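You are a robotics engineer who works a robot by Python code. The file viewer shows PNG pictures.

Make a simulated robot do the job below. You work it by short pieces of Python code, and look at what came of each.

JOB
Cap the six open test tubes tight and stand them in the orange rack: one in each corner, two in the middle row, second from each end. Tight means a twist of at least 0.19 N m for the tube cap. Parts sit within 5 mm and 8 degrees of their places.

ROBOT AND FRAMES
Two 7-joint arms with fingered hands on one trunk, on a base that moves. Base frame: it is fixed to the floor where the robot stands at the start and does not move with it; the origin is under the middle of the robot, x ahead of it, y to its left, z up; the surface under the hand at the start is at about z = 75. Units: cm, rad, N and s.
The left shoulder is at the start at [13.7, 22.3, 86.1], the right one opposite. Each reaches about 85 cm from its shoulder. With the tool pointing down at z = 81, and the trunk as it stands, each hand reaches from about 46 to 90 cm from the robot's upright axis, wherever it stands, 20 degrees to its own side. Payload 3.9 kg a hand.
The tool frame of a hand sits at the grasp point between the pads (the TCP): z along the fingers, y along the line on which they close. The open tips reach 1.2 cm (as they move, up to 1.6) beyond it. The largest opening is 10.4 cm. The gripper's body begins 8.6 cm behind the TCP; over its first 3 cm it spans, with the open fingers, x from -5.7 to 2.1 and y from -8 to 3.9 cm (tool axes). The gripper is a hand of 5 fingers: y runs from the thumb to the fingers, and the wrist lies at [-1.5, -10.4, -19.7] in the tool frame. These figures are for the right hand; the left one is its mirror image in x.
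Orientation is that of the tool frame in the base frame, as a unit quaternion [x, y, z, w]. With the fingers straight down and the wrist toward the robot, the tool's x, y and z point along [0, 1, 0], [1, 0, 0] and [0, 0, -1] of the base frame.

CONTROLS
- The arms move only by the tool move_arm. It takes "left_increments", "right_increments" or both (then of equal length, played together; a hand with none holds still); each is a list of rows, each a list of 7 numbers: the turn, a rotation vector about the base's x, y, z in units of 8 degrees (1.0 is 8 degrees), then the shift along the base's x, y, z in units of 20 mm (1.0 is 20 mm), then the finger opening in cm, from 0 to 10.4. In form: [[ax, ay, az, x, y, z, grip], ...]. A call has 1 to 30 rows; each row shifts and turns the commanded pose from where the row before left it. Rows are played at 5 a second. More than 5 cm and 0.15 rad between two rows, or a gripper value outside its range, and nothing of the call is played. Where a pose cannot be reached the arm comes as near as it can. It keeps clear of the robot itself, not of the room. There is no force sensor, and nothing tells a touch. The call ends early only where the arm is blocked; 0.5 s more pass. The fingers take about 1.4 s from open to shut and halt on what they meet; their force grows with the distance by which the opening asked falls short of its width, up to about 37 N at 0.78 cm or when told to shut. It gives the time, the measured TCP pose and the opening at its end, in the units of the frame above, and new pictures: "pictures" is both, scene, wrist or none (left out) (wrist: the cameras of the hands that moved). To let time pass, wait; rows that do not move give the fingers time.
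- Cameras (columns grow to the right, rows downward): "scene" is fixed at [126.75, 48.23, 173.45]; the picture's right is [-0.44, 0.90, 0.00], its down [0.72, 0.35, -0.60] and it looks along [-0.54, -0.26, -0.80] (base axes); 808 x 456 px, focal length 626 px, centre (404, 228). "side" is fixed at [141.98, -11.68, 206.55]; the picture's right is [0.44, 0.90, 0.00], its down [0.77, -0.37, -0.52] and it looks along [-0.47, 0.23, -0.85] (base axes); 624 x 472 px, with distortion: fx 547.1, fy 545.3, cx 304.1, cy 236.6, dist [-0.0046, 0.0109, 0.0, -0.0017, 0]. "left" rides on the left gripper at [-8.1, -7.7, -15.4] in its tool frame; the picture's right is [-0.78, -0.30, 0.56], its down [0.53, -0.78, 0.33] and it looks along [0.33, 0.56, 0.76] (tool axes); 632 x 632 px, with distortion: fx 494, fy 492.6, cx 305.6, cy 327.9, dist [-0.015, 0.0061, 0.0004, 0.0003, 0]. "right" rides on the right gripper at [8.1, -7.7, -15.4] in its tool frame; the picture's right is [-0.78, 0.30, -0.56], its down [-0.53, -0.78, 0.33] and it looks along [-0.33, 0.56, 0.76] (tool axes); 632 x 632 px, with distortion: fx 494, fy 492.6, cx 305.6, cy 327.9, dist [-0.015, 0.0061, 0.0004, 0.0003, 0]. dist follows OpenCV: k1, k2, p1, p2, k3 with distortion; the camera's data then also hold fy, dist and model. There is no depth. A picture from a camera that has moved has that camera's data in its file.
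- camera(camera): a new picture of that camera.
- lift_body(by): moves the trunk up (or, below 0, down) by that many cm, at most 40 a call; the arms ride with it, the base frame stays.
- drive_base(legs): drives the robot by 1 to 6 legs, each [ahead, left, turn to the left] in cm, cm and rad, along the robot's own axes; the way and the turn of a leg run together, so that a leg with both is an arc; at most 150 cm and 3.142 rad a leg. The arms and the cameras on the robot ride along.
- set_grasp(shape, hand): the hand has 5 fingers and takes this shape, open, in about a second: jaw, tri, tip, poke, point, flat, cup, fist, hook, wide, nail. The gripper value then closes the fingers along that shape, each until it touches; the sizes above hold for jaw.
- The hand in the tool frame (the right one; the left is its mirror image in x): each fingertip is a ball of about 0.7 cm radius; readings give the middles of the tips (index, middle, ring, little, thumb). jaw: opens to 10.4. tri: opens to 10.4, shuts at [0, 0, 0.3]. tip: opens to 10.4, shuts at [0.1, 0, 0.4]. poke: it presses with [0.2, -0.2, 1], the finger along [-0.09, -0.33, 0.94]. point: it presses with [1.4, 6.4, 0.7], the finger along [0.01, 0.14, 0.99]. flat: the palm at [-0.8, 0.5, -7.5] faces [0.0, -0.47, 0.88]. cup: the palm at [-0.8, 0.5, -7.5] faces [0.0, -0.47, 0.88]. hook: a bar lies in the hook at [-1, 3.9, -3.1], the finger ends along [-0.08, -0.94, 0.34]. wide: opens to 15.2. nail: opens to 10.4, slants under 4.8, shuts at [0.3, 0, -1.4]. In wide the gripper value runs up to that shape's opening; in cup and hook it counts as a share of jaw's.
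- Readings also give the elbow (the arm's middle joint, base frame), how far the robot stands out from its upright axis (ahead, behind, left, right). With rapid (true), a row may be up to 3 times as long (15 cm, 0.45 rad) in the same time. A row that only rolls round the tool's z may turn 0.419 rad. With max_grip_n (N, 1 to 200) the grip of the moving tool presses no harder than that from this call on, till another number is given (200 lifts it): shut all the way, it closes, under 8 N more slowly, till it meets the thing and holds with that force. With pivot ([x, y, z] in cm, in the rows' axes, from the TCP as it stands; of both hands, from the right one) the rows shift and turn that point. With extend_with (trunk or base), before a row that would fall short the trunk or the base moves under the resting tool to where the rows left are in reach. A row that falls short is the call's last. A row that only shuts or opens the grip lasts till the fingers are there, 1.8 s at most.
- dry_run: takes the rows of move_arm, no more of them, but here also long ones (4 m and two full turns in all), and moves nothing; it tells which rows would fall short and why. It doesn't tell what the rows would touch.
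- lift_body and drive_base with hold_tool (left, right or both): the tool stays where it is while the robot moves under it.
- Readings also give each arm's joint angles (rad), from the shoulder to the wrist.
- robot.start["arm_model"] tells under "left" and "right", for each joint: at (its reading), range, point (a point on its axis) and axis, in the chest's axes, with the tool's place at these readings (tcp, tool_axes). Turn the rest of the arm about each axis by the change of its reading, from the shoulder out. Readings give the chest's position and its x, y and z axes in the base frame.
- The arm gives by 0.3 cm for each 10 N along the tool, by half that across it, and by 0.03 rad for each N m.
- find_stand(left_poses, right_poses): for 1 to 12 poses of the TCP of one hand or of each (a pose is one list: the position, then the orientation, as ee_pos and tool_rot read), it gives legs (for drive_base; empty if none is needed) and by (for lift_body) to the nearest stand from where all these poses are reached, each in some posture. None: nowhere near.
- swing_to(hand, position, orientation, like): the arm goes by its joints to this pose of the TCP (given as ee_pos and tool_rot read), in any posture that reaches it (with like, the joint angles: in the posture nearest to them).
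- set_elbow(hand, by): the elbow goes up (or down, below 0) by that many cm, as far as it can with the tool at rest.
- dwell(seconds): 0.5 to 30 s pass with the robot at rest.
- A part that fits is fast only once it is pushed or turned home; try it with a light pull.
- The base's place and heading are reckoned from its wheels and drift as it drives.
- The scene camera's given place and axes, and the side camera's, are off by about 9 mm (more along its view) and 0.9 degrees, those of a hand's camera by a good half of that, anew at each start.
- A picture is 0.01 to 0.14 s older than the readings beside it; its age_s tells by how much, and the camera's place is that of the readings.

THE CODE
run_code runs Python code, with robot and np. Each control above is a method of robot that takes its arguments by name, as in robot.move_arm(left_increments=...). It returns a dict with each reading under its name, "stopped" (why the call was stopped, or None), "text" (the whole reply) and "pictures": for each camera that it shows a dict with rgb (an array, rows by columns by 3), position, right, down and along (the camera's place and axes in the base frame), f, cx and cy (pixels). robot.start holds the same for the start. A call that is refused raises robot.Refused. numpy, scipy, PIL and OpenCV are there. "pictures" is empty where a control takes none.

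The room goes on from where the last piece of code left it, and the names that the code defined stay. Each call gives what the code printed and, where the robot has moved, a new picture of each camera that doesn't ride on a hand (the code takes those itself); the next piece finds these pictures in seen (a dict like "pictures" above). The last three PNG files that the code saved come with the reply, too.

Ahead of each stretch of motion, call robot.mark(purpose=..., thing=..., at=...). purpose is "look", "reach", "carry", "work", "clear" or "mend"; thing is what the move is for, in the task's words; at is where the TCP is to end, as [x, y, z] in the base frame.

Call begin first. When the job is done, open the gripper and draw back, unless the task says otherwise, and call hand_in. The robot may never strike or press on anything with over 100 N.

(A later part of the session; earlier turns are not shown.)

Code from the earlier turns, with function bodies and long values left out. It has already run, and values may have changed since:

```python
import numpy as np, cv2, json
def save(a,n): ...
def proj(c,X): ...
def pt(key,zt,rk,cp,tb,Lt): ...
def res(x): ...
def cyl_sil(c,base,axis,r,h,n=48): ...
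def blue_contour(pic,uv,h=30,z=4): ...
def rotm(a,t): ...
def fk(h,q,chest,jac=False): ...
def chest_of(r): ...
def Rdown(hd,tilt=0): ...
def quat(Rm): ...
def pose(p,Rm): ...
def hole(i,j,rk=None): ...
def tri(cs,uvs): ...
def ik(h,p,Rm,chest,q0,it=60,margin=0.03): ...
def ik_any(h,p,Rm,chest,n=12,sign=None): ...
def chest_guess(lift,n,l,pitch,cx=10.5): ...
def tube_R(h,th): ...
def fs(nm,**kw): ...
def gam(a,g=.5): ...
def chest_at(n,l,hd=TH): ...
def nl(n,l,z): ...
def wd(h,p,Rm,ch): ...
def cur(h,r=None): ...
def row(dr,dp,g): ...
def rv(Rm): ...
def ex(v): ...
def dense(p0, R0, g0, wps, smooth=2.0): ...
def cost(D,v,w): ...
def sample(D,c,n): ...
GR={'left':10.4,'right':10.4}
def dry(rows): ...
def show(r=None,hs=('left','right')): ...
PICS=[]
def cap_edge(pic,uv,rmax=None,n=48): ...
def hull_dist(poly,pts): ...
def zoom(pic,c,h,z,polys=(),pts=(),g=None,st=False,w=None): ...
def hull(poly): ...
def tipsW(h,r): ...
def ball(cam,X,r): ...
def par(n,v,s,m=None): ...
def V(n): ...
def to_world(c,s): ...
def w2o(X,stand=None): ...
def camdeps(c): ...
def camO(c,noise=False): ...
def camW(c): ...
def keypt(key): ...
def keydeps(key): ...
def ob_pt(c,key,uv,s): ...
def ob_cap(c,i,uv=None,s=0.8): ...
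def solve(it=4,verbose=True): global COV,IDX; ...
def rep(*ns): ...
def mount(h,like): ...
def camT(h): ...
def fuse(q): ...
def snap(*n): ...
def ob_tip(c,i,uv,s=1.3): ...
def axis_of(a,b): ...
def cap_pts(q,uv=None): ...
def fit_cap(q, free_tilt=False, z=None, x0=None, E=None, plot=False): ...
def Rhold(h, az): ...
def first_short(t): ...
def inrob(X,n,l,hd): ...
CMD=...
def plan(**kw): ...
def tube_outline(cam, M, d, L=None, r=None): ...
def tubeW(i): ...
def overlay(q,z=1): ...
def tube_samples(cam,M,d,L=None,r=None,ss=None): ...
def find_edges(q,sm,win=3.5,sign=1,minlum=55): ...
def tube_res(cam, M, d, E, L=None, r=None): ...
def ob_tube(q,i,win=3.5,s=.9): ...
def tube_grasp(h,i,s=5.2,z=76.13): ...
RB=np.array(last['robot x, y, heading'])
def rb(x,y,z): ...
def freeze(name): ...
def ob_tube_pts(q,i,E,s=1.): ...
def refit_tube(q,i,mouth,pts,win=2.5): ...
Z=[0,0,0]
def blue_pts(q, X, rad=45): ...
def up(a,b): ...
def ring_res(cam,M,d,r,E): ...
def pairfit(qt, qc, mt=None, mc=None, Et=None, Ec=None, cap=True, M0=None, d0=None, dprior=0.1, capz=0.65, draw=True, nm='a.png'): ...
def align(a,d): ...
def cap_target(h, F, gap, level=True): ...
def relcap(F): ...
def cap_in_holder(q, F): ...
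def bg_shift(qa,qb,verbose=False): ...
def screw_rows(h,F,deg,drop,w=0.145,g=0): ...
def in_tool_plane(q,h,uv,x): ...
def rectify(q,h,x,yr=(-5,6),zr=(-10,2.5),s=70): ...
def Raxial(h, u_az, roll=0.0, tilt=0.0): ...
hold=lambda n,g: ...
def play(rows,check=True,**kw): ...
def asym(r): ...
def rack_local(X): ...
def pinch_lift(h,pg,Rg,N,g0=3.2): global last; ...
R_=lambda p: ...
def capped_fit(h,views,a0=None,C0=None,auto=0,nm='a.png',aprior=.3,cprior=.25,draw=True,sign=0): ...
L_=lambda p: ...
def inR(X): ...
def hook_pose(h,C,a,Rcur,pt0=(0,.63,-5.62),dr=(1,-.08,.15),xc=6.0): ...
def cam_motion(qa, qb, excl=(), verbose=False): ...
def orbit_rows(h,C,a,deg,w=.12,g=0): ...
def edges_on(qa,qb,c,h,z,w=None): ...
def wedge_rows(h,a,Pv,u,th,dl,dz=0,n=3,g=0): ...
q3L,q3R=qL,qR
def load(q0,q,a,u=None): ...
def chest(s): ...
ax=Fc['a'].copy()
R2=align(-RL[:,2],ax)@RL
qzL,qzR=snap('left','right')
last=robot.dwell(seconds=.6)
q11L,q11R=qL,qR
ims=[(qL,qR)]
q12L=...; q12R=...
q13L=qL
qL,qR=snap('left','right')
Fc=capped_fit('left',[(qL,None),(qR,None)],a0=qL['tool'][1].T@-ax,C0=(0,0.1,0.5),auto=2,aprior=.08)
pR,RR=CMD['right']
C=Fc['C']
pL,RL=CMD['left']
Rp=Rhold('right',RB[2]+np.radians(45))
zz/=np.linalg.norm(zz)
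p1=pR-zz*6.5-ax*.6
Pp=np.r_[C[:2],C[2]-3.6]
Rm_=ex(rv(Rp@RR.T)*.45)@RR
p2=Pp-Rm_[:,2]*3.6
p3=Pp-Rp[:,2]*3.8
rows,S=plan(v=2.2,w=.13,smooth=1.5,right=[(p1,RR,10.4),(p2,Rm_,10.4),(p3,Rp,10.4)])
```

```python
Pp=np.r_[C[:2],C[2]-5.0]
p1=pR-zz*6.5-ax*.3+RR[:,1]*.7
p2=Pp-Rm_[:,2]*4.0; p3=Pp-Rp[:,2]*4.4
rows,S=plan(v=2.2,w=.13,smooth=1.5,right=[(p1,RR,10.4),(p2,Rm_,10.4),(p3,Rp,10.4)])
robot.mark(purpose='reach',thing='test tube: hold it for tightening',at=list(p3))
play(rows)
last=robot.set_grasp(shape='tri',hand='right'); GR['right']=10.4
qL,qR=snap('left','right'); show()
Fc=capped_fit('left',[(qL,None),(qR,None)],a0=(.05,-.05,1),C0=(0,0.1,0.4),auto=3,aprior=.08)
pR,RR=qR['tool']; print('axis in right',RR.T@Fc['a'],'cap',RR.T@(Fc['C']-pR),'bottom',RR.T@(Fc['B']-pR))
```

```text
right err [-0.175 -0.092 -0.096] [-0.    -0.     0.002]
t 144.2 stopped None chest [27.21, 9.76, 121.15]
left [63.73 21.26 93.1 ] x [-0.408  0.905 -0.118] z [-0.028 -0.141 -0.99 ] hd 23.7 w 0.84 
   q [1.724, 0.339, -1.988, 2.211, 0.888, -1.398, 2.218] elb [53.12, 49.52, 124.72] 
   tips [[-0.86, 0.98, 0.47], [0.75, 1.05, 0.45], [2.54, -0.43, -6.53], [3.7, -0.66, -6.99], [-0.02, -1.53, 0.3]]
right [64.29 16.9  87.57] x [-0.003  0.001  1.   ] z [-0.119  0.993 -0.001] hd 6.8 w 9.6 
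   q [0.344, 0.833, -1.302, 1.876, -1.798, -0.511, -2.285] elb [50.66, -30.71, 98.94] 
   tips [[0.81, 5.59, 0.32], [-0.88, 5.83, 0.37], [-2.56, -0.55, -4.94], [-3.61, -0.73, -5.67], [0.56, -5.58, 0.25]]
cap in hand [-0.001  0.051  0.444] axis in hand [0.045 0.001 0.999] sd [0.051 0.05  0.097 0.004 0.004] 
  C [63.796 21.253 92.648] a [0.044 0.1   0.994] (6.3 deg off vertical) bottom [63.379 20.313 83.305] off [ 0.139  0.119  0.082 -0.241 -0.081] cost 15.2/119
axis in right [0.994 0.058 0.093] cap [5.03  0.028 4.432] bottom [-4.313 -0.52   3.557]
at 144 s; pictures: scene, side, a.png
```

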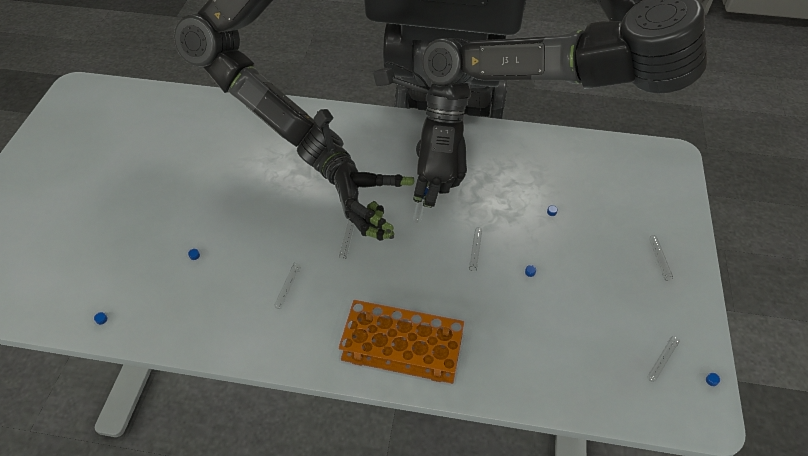

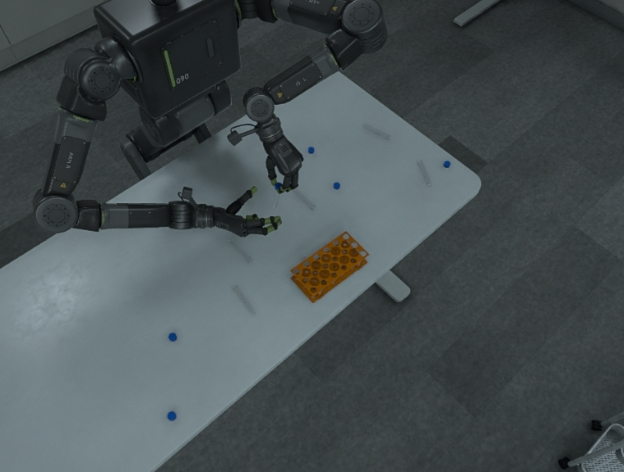

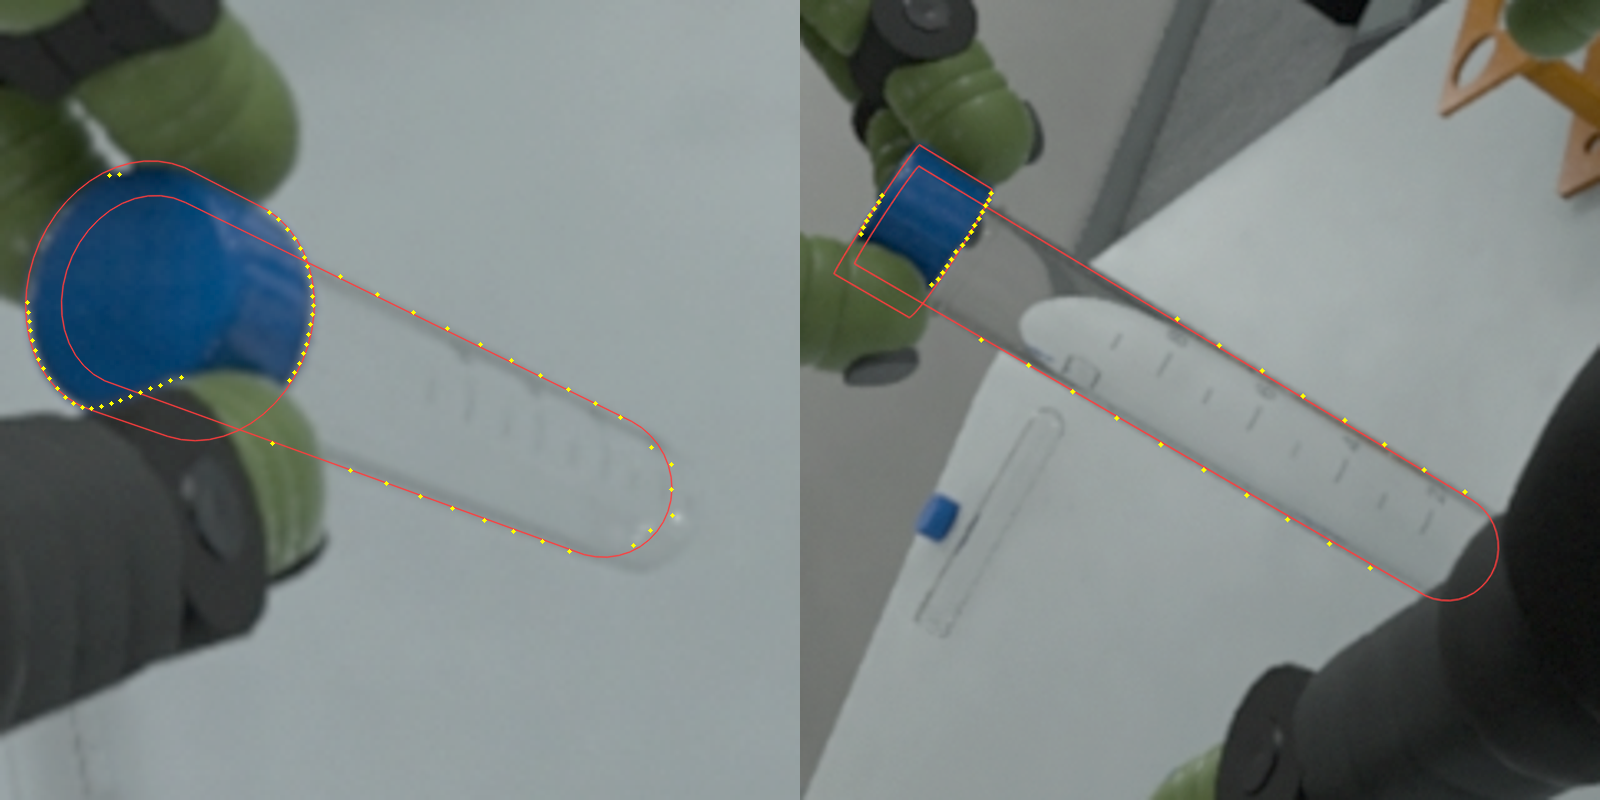

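```python
def unzoom(q,F,pts):
    u_=proj(camO(q),[F['B'],F['C']]); cen=u_.mean(0); hw=int(max(np.abs(u_-cen).max()+35,60))
    return np.round(cen)-hw+np.array(pts,float)*2*hw/800
E=unzoom(qL,Fc,[(691,520),(679,552),(650,569),(684,482),(615,568)])
Fc=capped_fit('left',[(qL,E),(qR,None)],a0=(-.01,-.03,1),C0=(0,0.1,0.4),auto=2,aprior=.08)
pR,RR=qR['tool']; print('axis in right',RR.T@Fc['a'],'cap',RR.T@(Fc['C']-pR),'bottom',RR.T@(Fc['B']-pR))
```

```text
cap in hand [0.002 0.054 0.453] axis in hand [ 0.027 -0.021  0.999] sd [0.05  0.049 0.094 0.004 0.004] 
  C [63.797 21.257 92.639] a [0.057 0.125 0.99 ] (7.9 deg off vertical) bottom [63.258 20.078 83.329] off [ 0.115  0.141  0.069 -0.245  0.27 ] cost 18.4/124
axis in right [0.99  0.074 0.117] cap [5.021 0.03  4.436] bottom [-4.289 -0.669  3.339]
at 144 s; pictures: a.png
```

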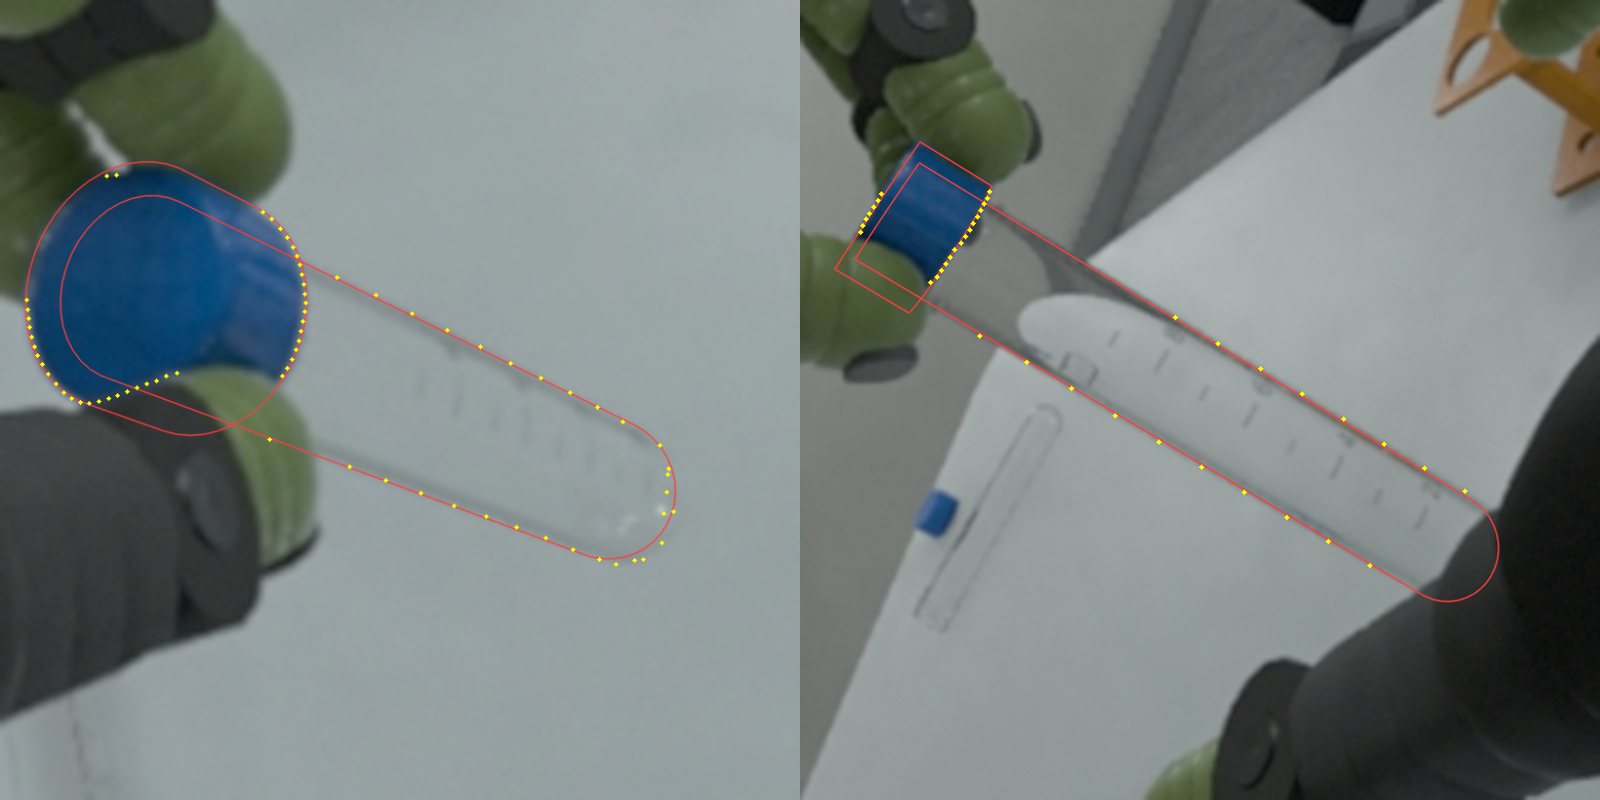

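```python
ax=Fc['a'].copy(); C=Fc['C'].copy()
def side_pose(h,C,a,Rcur,xc=3.8,y=-.18,z=.25):
    sx=1 if h=='right' else -1
    R2=align(Rcur[:,0]*sx,a)@Rcur; return C-R2@np.array([sx*xc,y,z]),R2
p2,R2=side_pose('right',C,ax,CMD['right'][1]); p2=p2-(qR['tool'][0]-CMD['right'][0])*.5
robot.mark(purpose='reach',thing='test tube: hold it for tightening',at=list(p2))
rows,S=plan(v=.9,w=.1,smooth=1,right=[(p2-R2[:,2]*2.0,R2,5.0),(p2,R2,3.0)]); play(rows,free=False)
qL,qR=snap('left','right'); qzL,qzR=qL,qR; show()
F2=capped_fit('left',[(qL,None),(qR,None)],a0=Fc['ah'],C0=Fc['Cc'],auto=2,aprior=.01,cprior=.05)
pR,RR=qR['tool']; pR=pR+F2['off'][:3]; ah=RR.T@F2['a']; ch=RR.T@(F2['C']-pR); print('axis in right',ah,'cap',ch,'at pinch',ch-ah*ch[0]/ah[0])
```

```text
right err [-0.042 -0.053 -0.014] [ 0.004  0.003 -0.005]
t 146.3 stopped None chest [27.32, 9.76, 121.0]
left [63.74 21.27 93.08] x [-0.408  0.905 -0.118] z [-0.028 -0.141 -0.99 ] hd 23.7 w 0.84 
   q [1.728, 0.34, -1.986, 2.213, 0.892, -1.398, 2.217] elb [53.0, 49.57, 124.68] 
   tips [[-0.86, 0.98, 0.47], [0.75, 1.05, 0.45], [2.54, -0.43, -6.53], [3.7, -0.66, -6.99], [-0.02, -1.53, 0.3]]
right [63.79 20.54 88.87] x [0.061 0.121 0.991] z [-0.118  0.987 -0.114] hd 6.3 w 3.03 
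   q [0.415, 0.789, -1.319, 2.007, -1.121, -0.445, -2.941] elb [52.21, -29.11, 98.52] 
   tips [[0.75, 1.77, 0.29], [-0.93, 1.91, 0.35], [-2.46, -0.71, -5.56], [-3.61, -0.86, -6.33], [0.02, -1.86, 0.19]]
cap in hand [0.001 0.049 0.447] axis in hand [ 0.022 -0.024  0.999] sd [0.022 0.025 0.039 0.003 0.004] 
  C [63.802 21.268 92.63 ] a [0.058 0.131 0.99 ] (8.2 deg off vertical) bottom [63.256 20.036 83.327] off [ 0.029  0.075 -0.009 -0.345  0.106] cost 8.9/100
axis in right [ 1.    -0.001  0.009] cap [ 3.771 -0.27   0.264] at pinch [ 0.    -0.265  0.229]
at 146 s; pictures: scene, side, a.png
```

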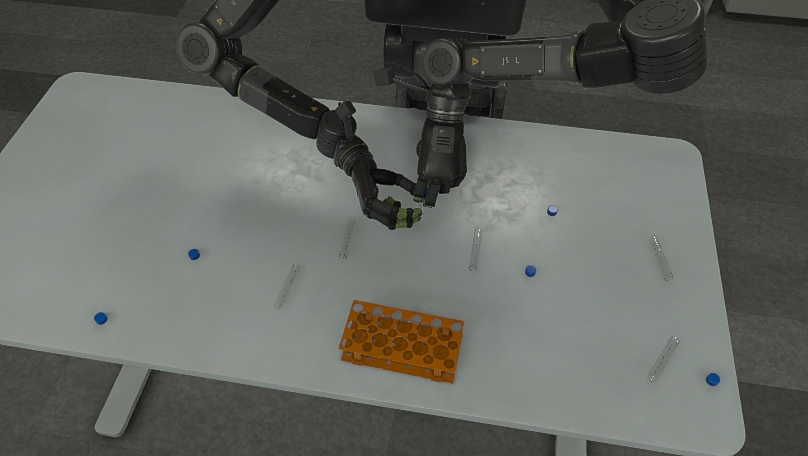

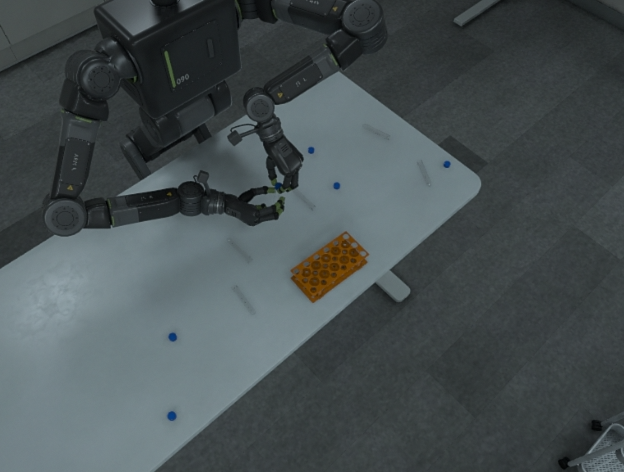

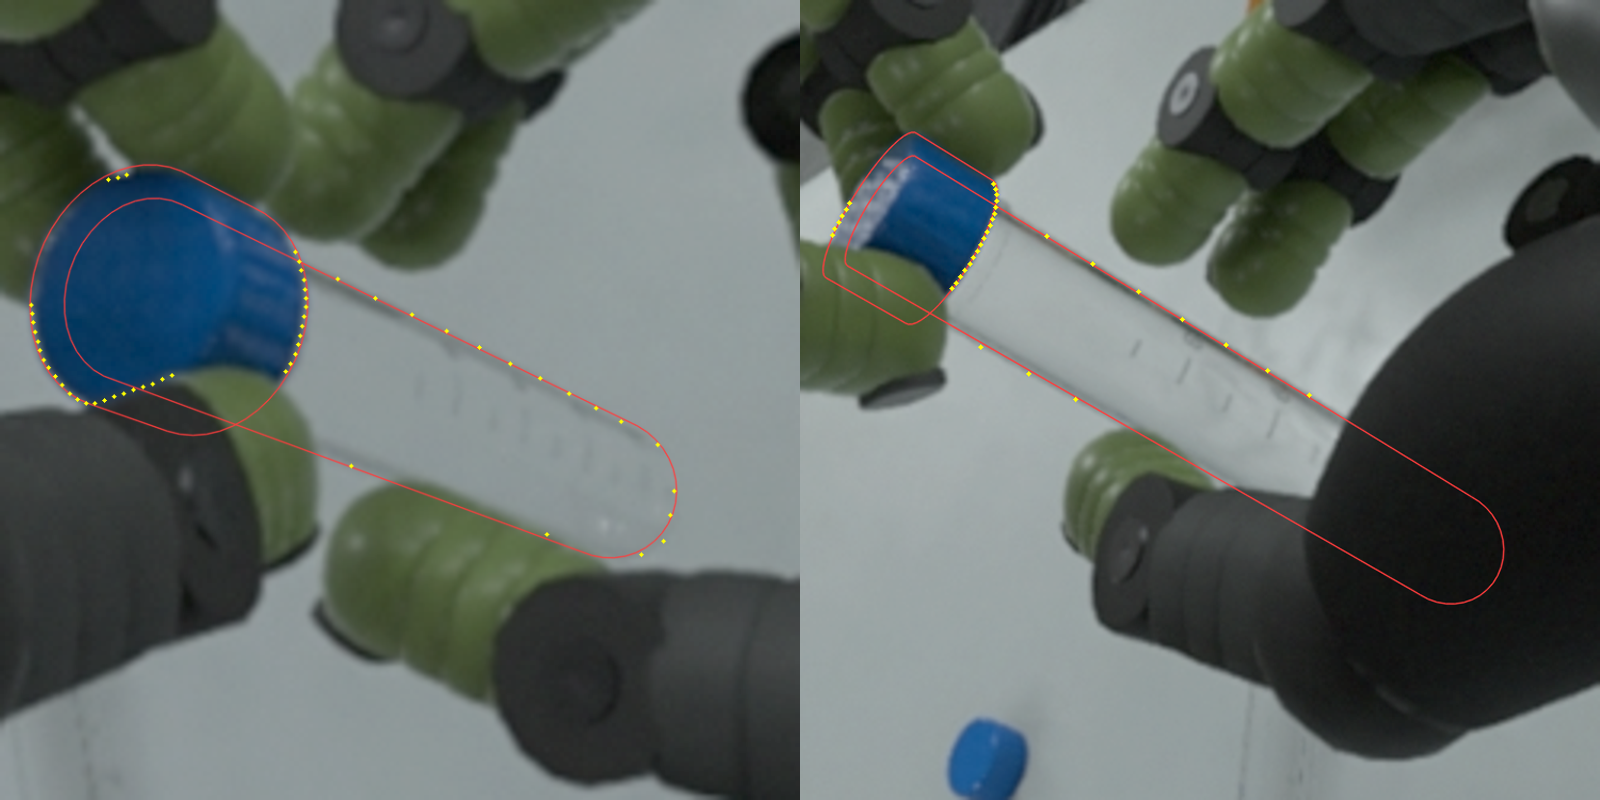

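```python
robot.mark(purpose='work',thing='hold the test tube firmly',at=list(CMD['right'][0]))
ims=[(qL,qR)]
def st(h='right'):
    t=last[h+'_fingertips']; print('  ',h,'w',last[h+'_grip_width'],'I',t[0],'M',t[1],'T',t[4])
for N in (10,15):
    play({'right':[row(Z,Z,0)]*(1 if N==10 else 3)},free=False,max_grip_n=N)
    if N==10: last=robot.dwell(seconds=.5)
    qL,qR=snap('left','right'); ims.append((qL,qR)); load(qzL,qL,ax); st(); st('left')
def strip(ims,cl=(365,410),cr=(300,365),hw=80,z=4):
    save(np.vstack([np.hstack([zoom(a,cl,hw,z,g=.6) for a,_ in ims]),np.hstack([zoom(b,cr,hw,z,g=.6) for _,b in ims])]),'a.png')
strip(ims); PA=ims
save(np.hstack([edges_on(ims[1][0],qL,(375,410),80,6),edges_on(ims[1][1],qR,(300,365),80,6)]),'b.png')
```

```text
right err [ 0.078  0.077 -0.024] [ 0.003  0.004 -0.004]
  rot [-0.74   1.747 -0.222] yaw -0.04 mrad (-0.001 Nm) axial 0.07 mm lateral [-0.434 -0.213  0.052] 
   right w 0.86 I [0.81, 0.6, 0.39] M [-1.01, 0.6, 0.28] T [0.0, -1.85, 0.32]
   left w 0.96 I [-1.02, 1.07, 0.41] M [0.7, 1.25, 0.43] T [0.08, -1.57, 0.34]
   right err [ 0.098 -0.053 -0.074] [-0.     0.005 -0.003]
  rot [-3.848  0.249 -1.674] yaw -1.85 mrad (-0.062 Nm) axial 0.35 mm lateral [-0.478 -1.084  0.165] 
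   right w 0.16 I [0.76, 0.12, 0.41] M [-0.88, -0.33, 0.16] T [-0.06, -0.96, 0.13]
   left w 0.96 I [-1.02, 1.07, 0.41] M [0.7, 1.25, 0.43] T [0.04, -1.52, 0.3]
at 150 s; pictures: scene, side, a.png, b.png
```

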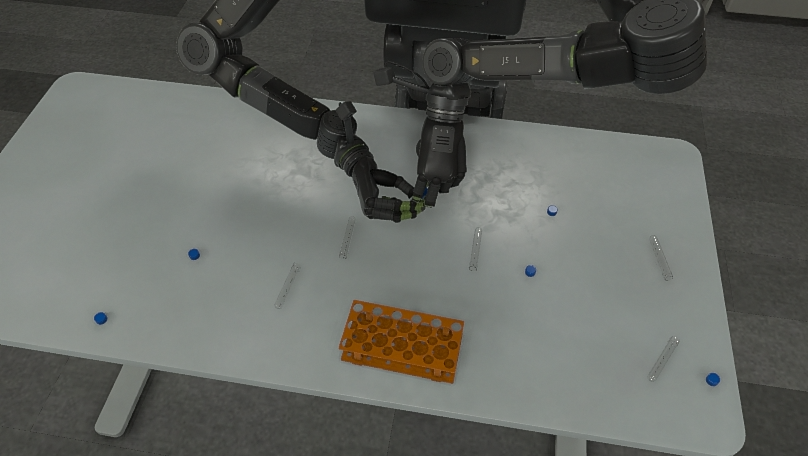

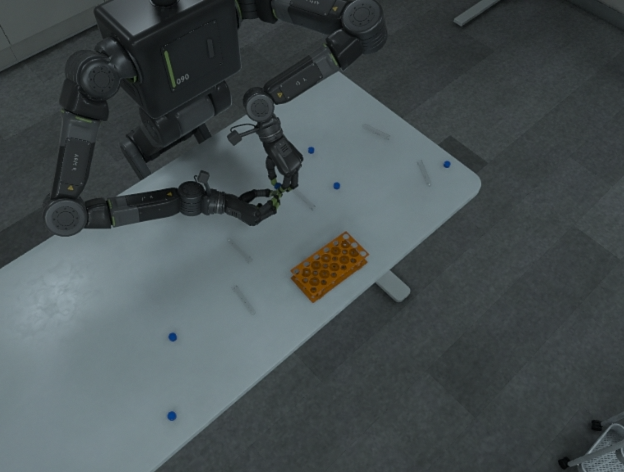

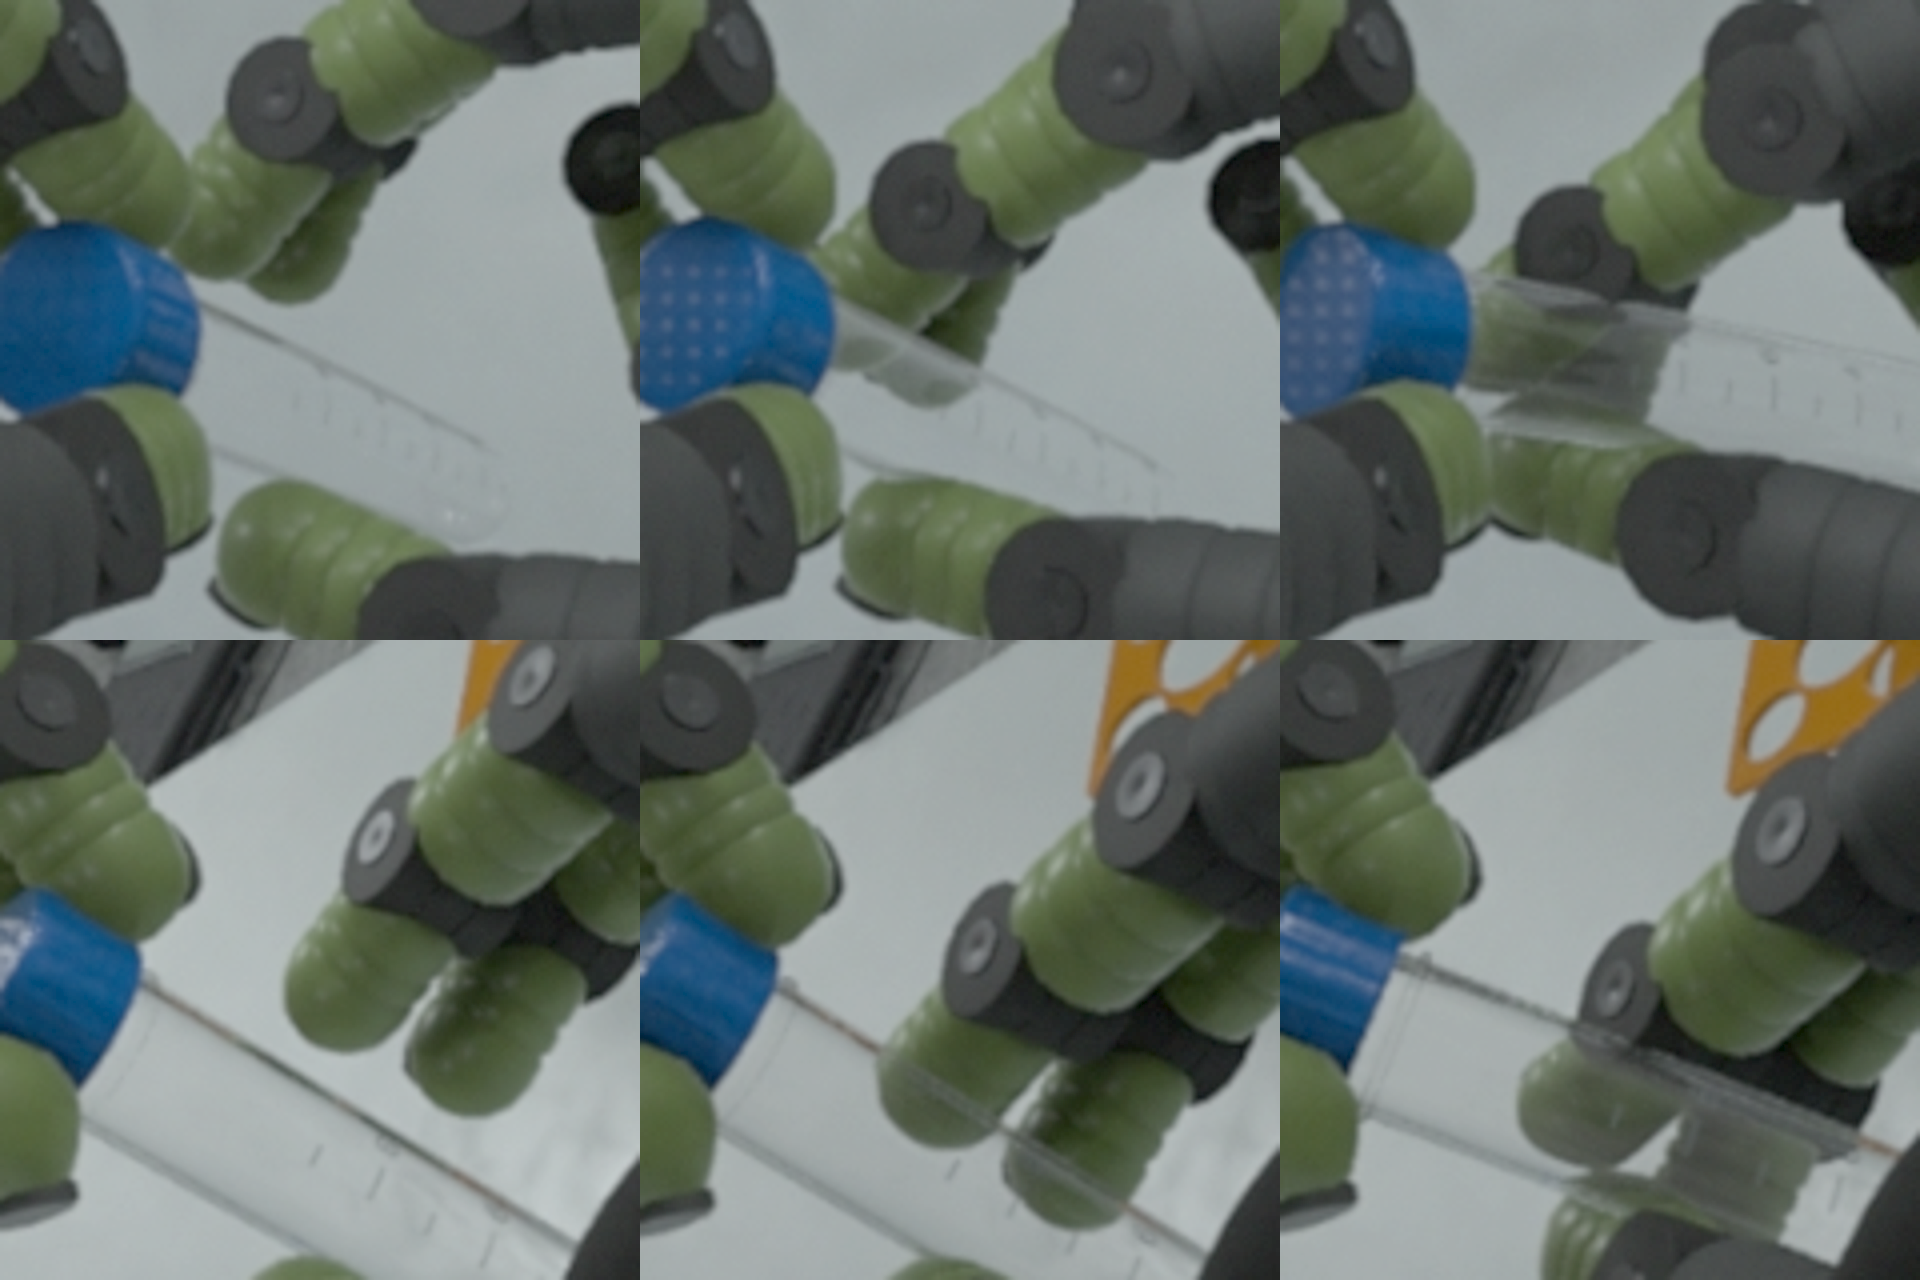

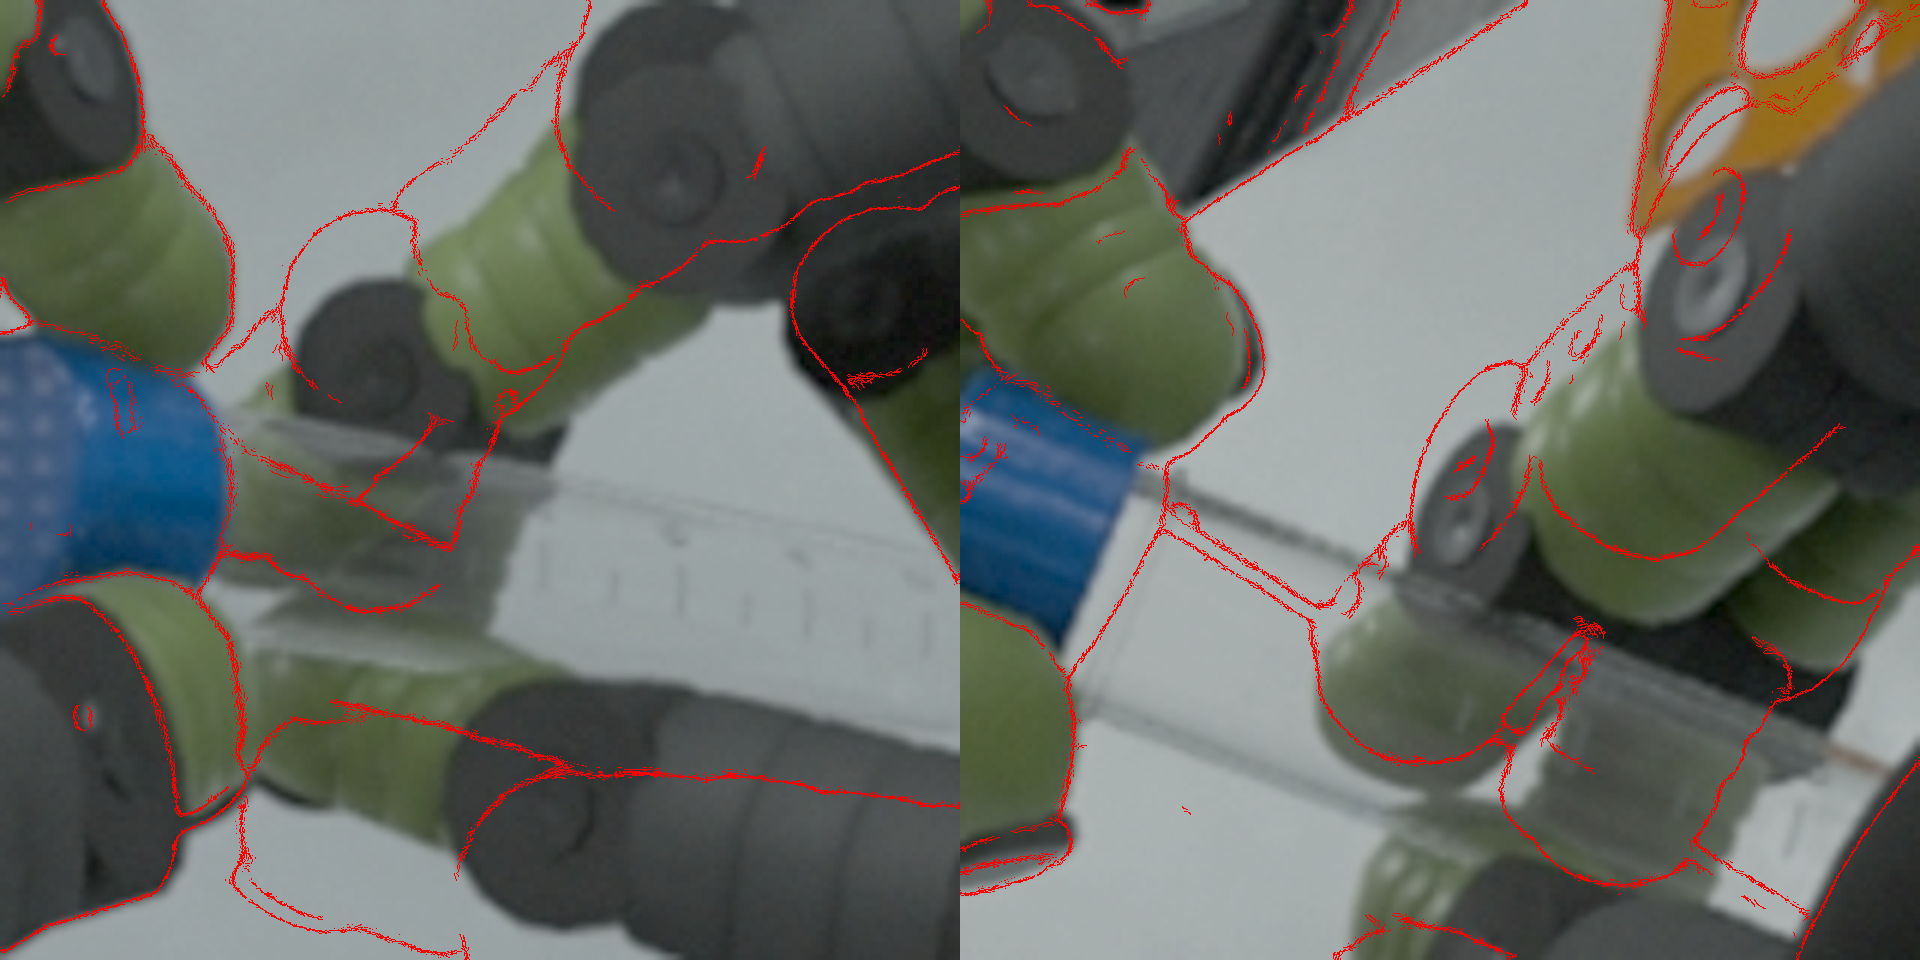

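```python
qeL,qeR=qL,qR
save(np.hstack([edges_on(q11L,q13L,(335,410),60,8),edges_on(PA[0][0],PA[1][0],(375,410),80,6)]),'a.png')
save(np.hstack([gam(qL['rgb'],.6),gam(qR['rgb'],.6)]),'b.png')
F3=capped_fit('left',[(PA[1][0],None),(PA[1][1],None)],a0=Fc['ah'],C0=Fc['Cc'],auto=3,aprior=.08,cprior=.1,nm='c.png')
pR,RR=PA[1][1]['tool']; pR=pR+F3['off'][:3]; ah=RR.T@F3['a']; ch=RR.T@(F3['C']-pR); print('axis in right',ah,'cap',ch,'at pinch',ch-ah*ch[0]/ah[0])
```

```text
cap in hand [0.036 0.076 0.425] axis in hand [-0.021 -0.084  0.996] sd [0.038 0.039 0.069 0.005 0.007] 
  C [63.778 21.293 92.662] a [0.096 0.195 0.976] (12.6 deg off vertical) bottom [62.879 19.456 83.488] off [ 0.028  0.058  0.017 -0.358  0.203] cost 8.2/84
axis in right [0.997 0.043 0.069] cap [ 3.791 -0.375  0.21 ] at pinch [ 0.    -0.54  -0.054]
at 150 s; pictures: a.png, b.png, c.png
```

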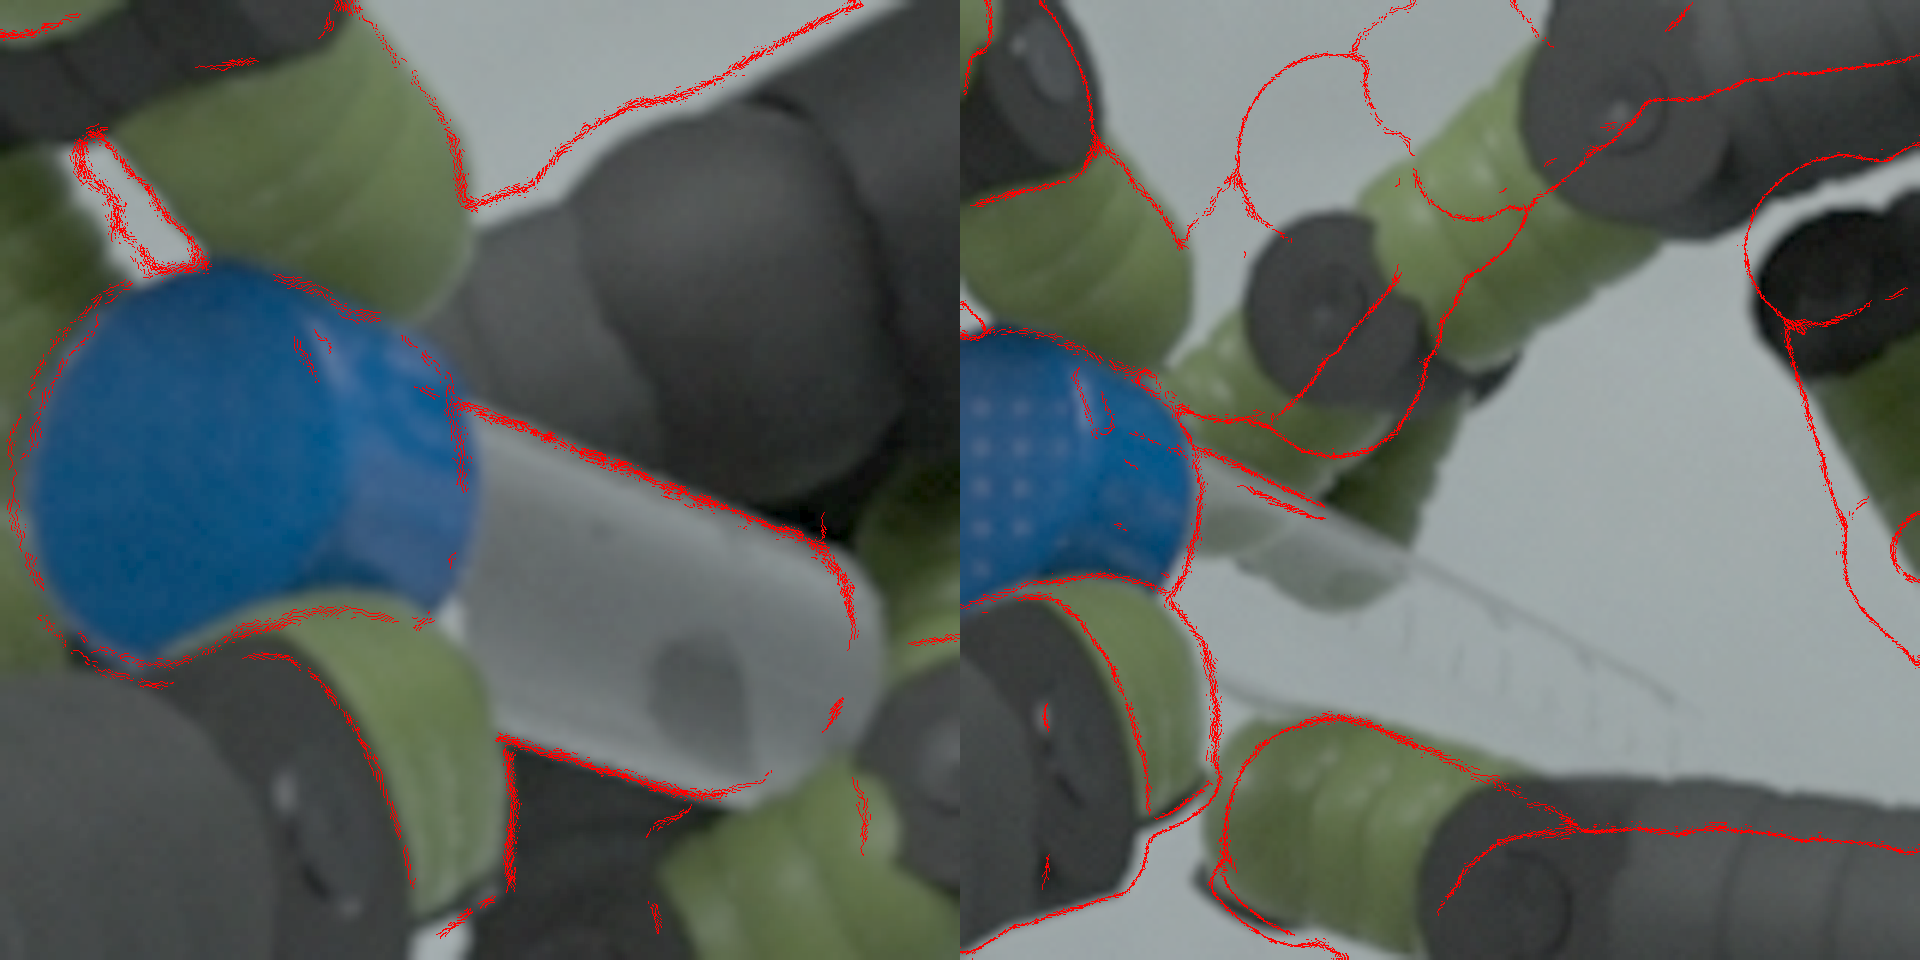

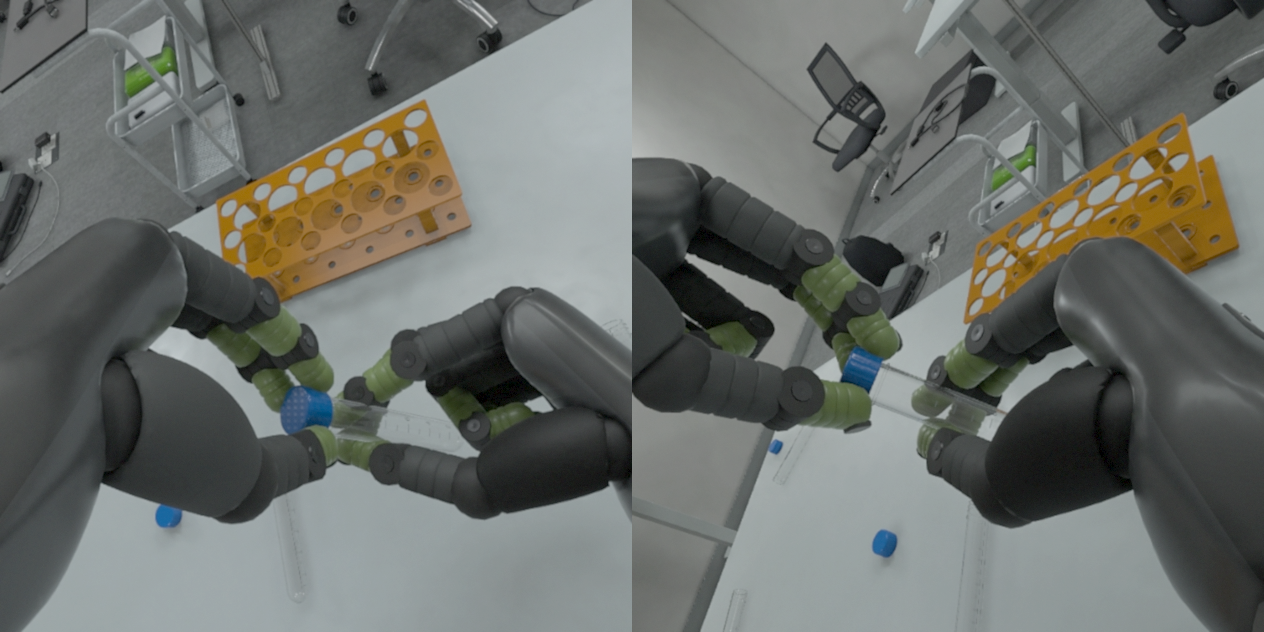

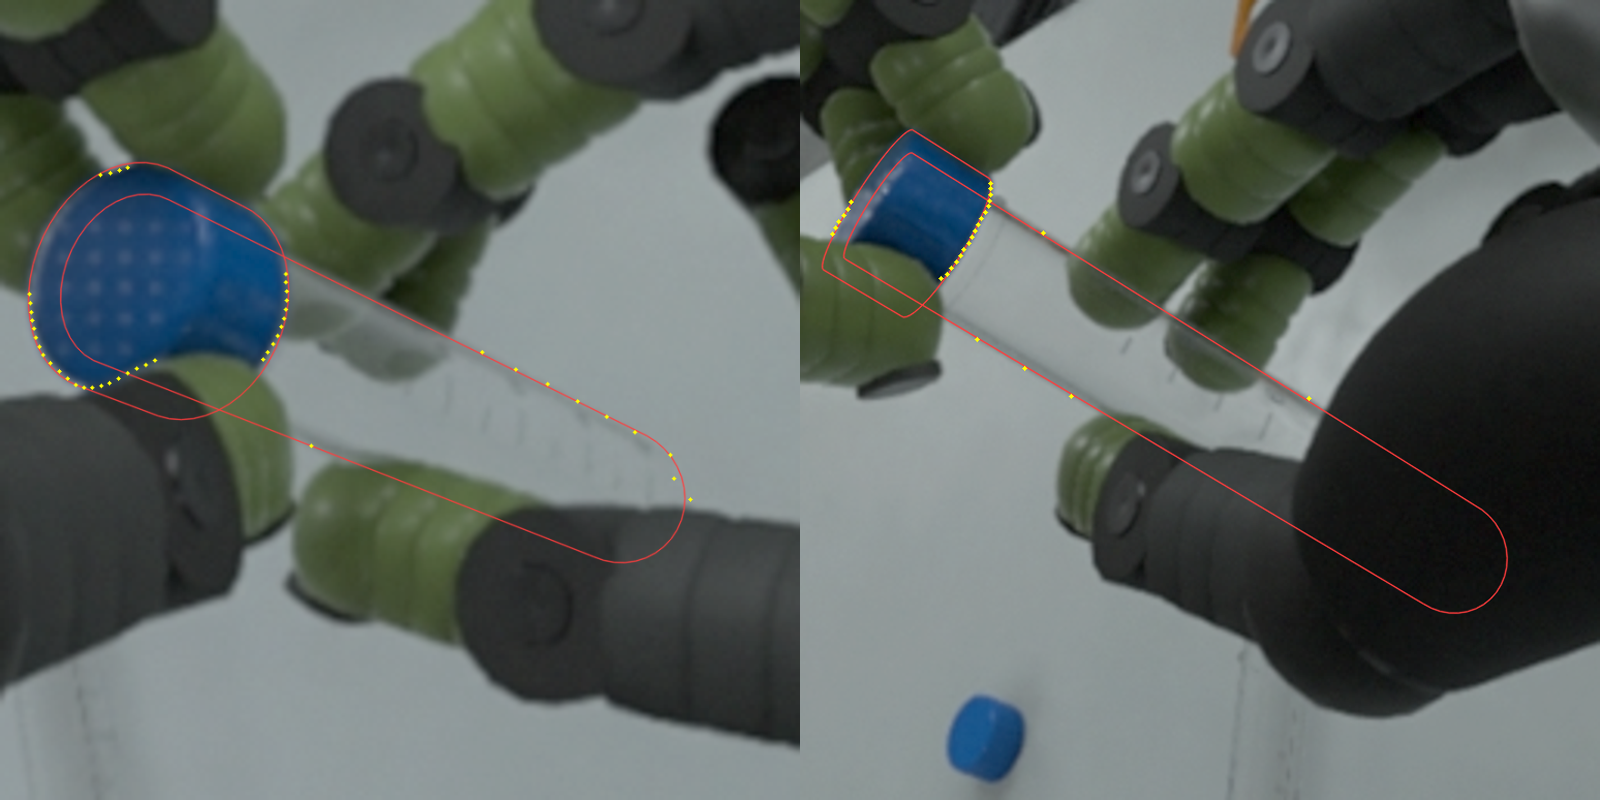

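```python
ims=[zoom(PICS[i],(315,240),65,5,g=.55) for i in (77,80,82,84,86)]+[zoom(q3R,(315,240),65,5,g=.55)]
save(np.vstack([np.hstack(ims[:3]),np.hstack(ims[3:])]),'a.png')
ims=[zoom(PICS[i],(345,385),65,5,g=.5) for i in (76,79,81,83,85)]+[zoom(q3L,(345,385),65,5,g=.5)]
save(np.vstack([np.hstack(ims[:3]),np.hstack(ims[3:])]),'b.png')
def segd(P,A,B):
    t=np.clip((P-A)@(B-A)/((B-A)@(B-A)),0,1); return np.linalg.norm(P-A-t*(B-A))
TH=np.array([(3,.7,-7),(4.2,3.3,-5.35),(5.04,4.89,-4.11)])
for a_,b_ in ((76,77),(79,80),(81,82),(83,84),(85,86)):
    pl,Rl=PICS[a_]['tool']; pr,Rr=PICS[b_]['tool']; t=np.array(PICS[a_]['state']['left_fingertips'])
    o=[]
    for k in (0,1,4):
        X=Rr.T@(pl+Rl@t[k]-pr); o.append((np.round(X,1),round(segd(X,TH[0],TH[1]),2),round(segd(X,TH[1],TH[2]),2)))
    print(PICS[a_]['state']['time'],o,'cap',np.round(Rr.T@(pl+Rl@[.03,.12,.42]-pr),2))
```

```text
108.7 [(array([ 6. ,  2.4, -4.7]), np.float64(2.15), np.float64(2.11)), (array([ 5.7,  1.8, -3.1]), np.float64(3.09), np.float64(3.0)), (array([ 5.9, -0.5, -4.7]), np.float64(3.7), np.float64(4.23))] cap [ 5.82  1.04 -4.19]
111.4 [(array([ 5.9,  2.4, -4.6]), np.float64(2.07), np.float64(2.02)), (array([ 5.5,  1.8, -3.1]), np.float64(3.0), np.float64(2.91)), (array([ 5.9, -0.3, -4.6]), np.float64(3.64), np.float64(4.1))] cap [ 5.73  1.05 -4.21]
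112.7 [(array([ 5.9,  2.3, -4.7]), np.float64(2.1), np.float64(2.09)), (array([ 5.5,  2. , -3.1]), np.float64(2.89), np.float64(2.76)), (array([ 5.8, -0.4, -4.1]), np.float64(3.85), np.float64(4.21))] cap [ 5.66  1.06 -4.02]
114.1 [(array([ 6.1,  2. , -5.2]), np.float64(2.32), np.float64(2.33)), (array([ 5.7,  2.2, -3.4]), np.float64(2.63), np.float64(2.49)), (array([ 5.9, -0.4, -3.9]), np.float64(4.04), np.float64(4.35))] cap [ 5.76  1.07 -4.11]
115.5 [(array([ 6.1,  1.8, -5.3]), np.float64(2.35), np.float64(2.4)), (array([ 5.6,  2.5, -3.8]), np.float64(2.19), np.float64(2.05)), (array([ 5.5, -0.1, -3.5]), np.float64(3.91), np.float64(4.12))] cap [ 5.68  1.22 -4.06]
at 150 s; pictures: a.png, b.png
```

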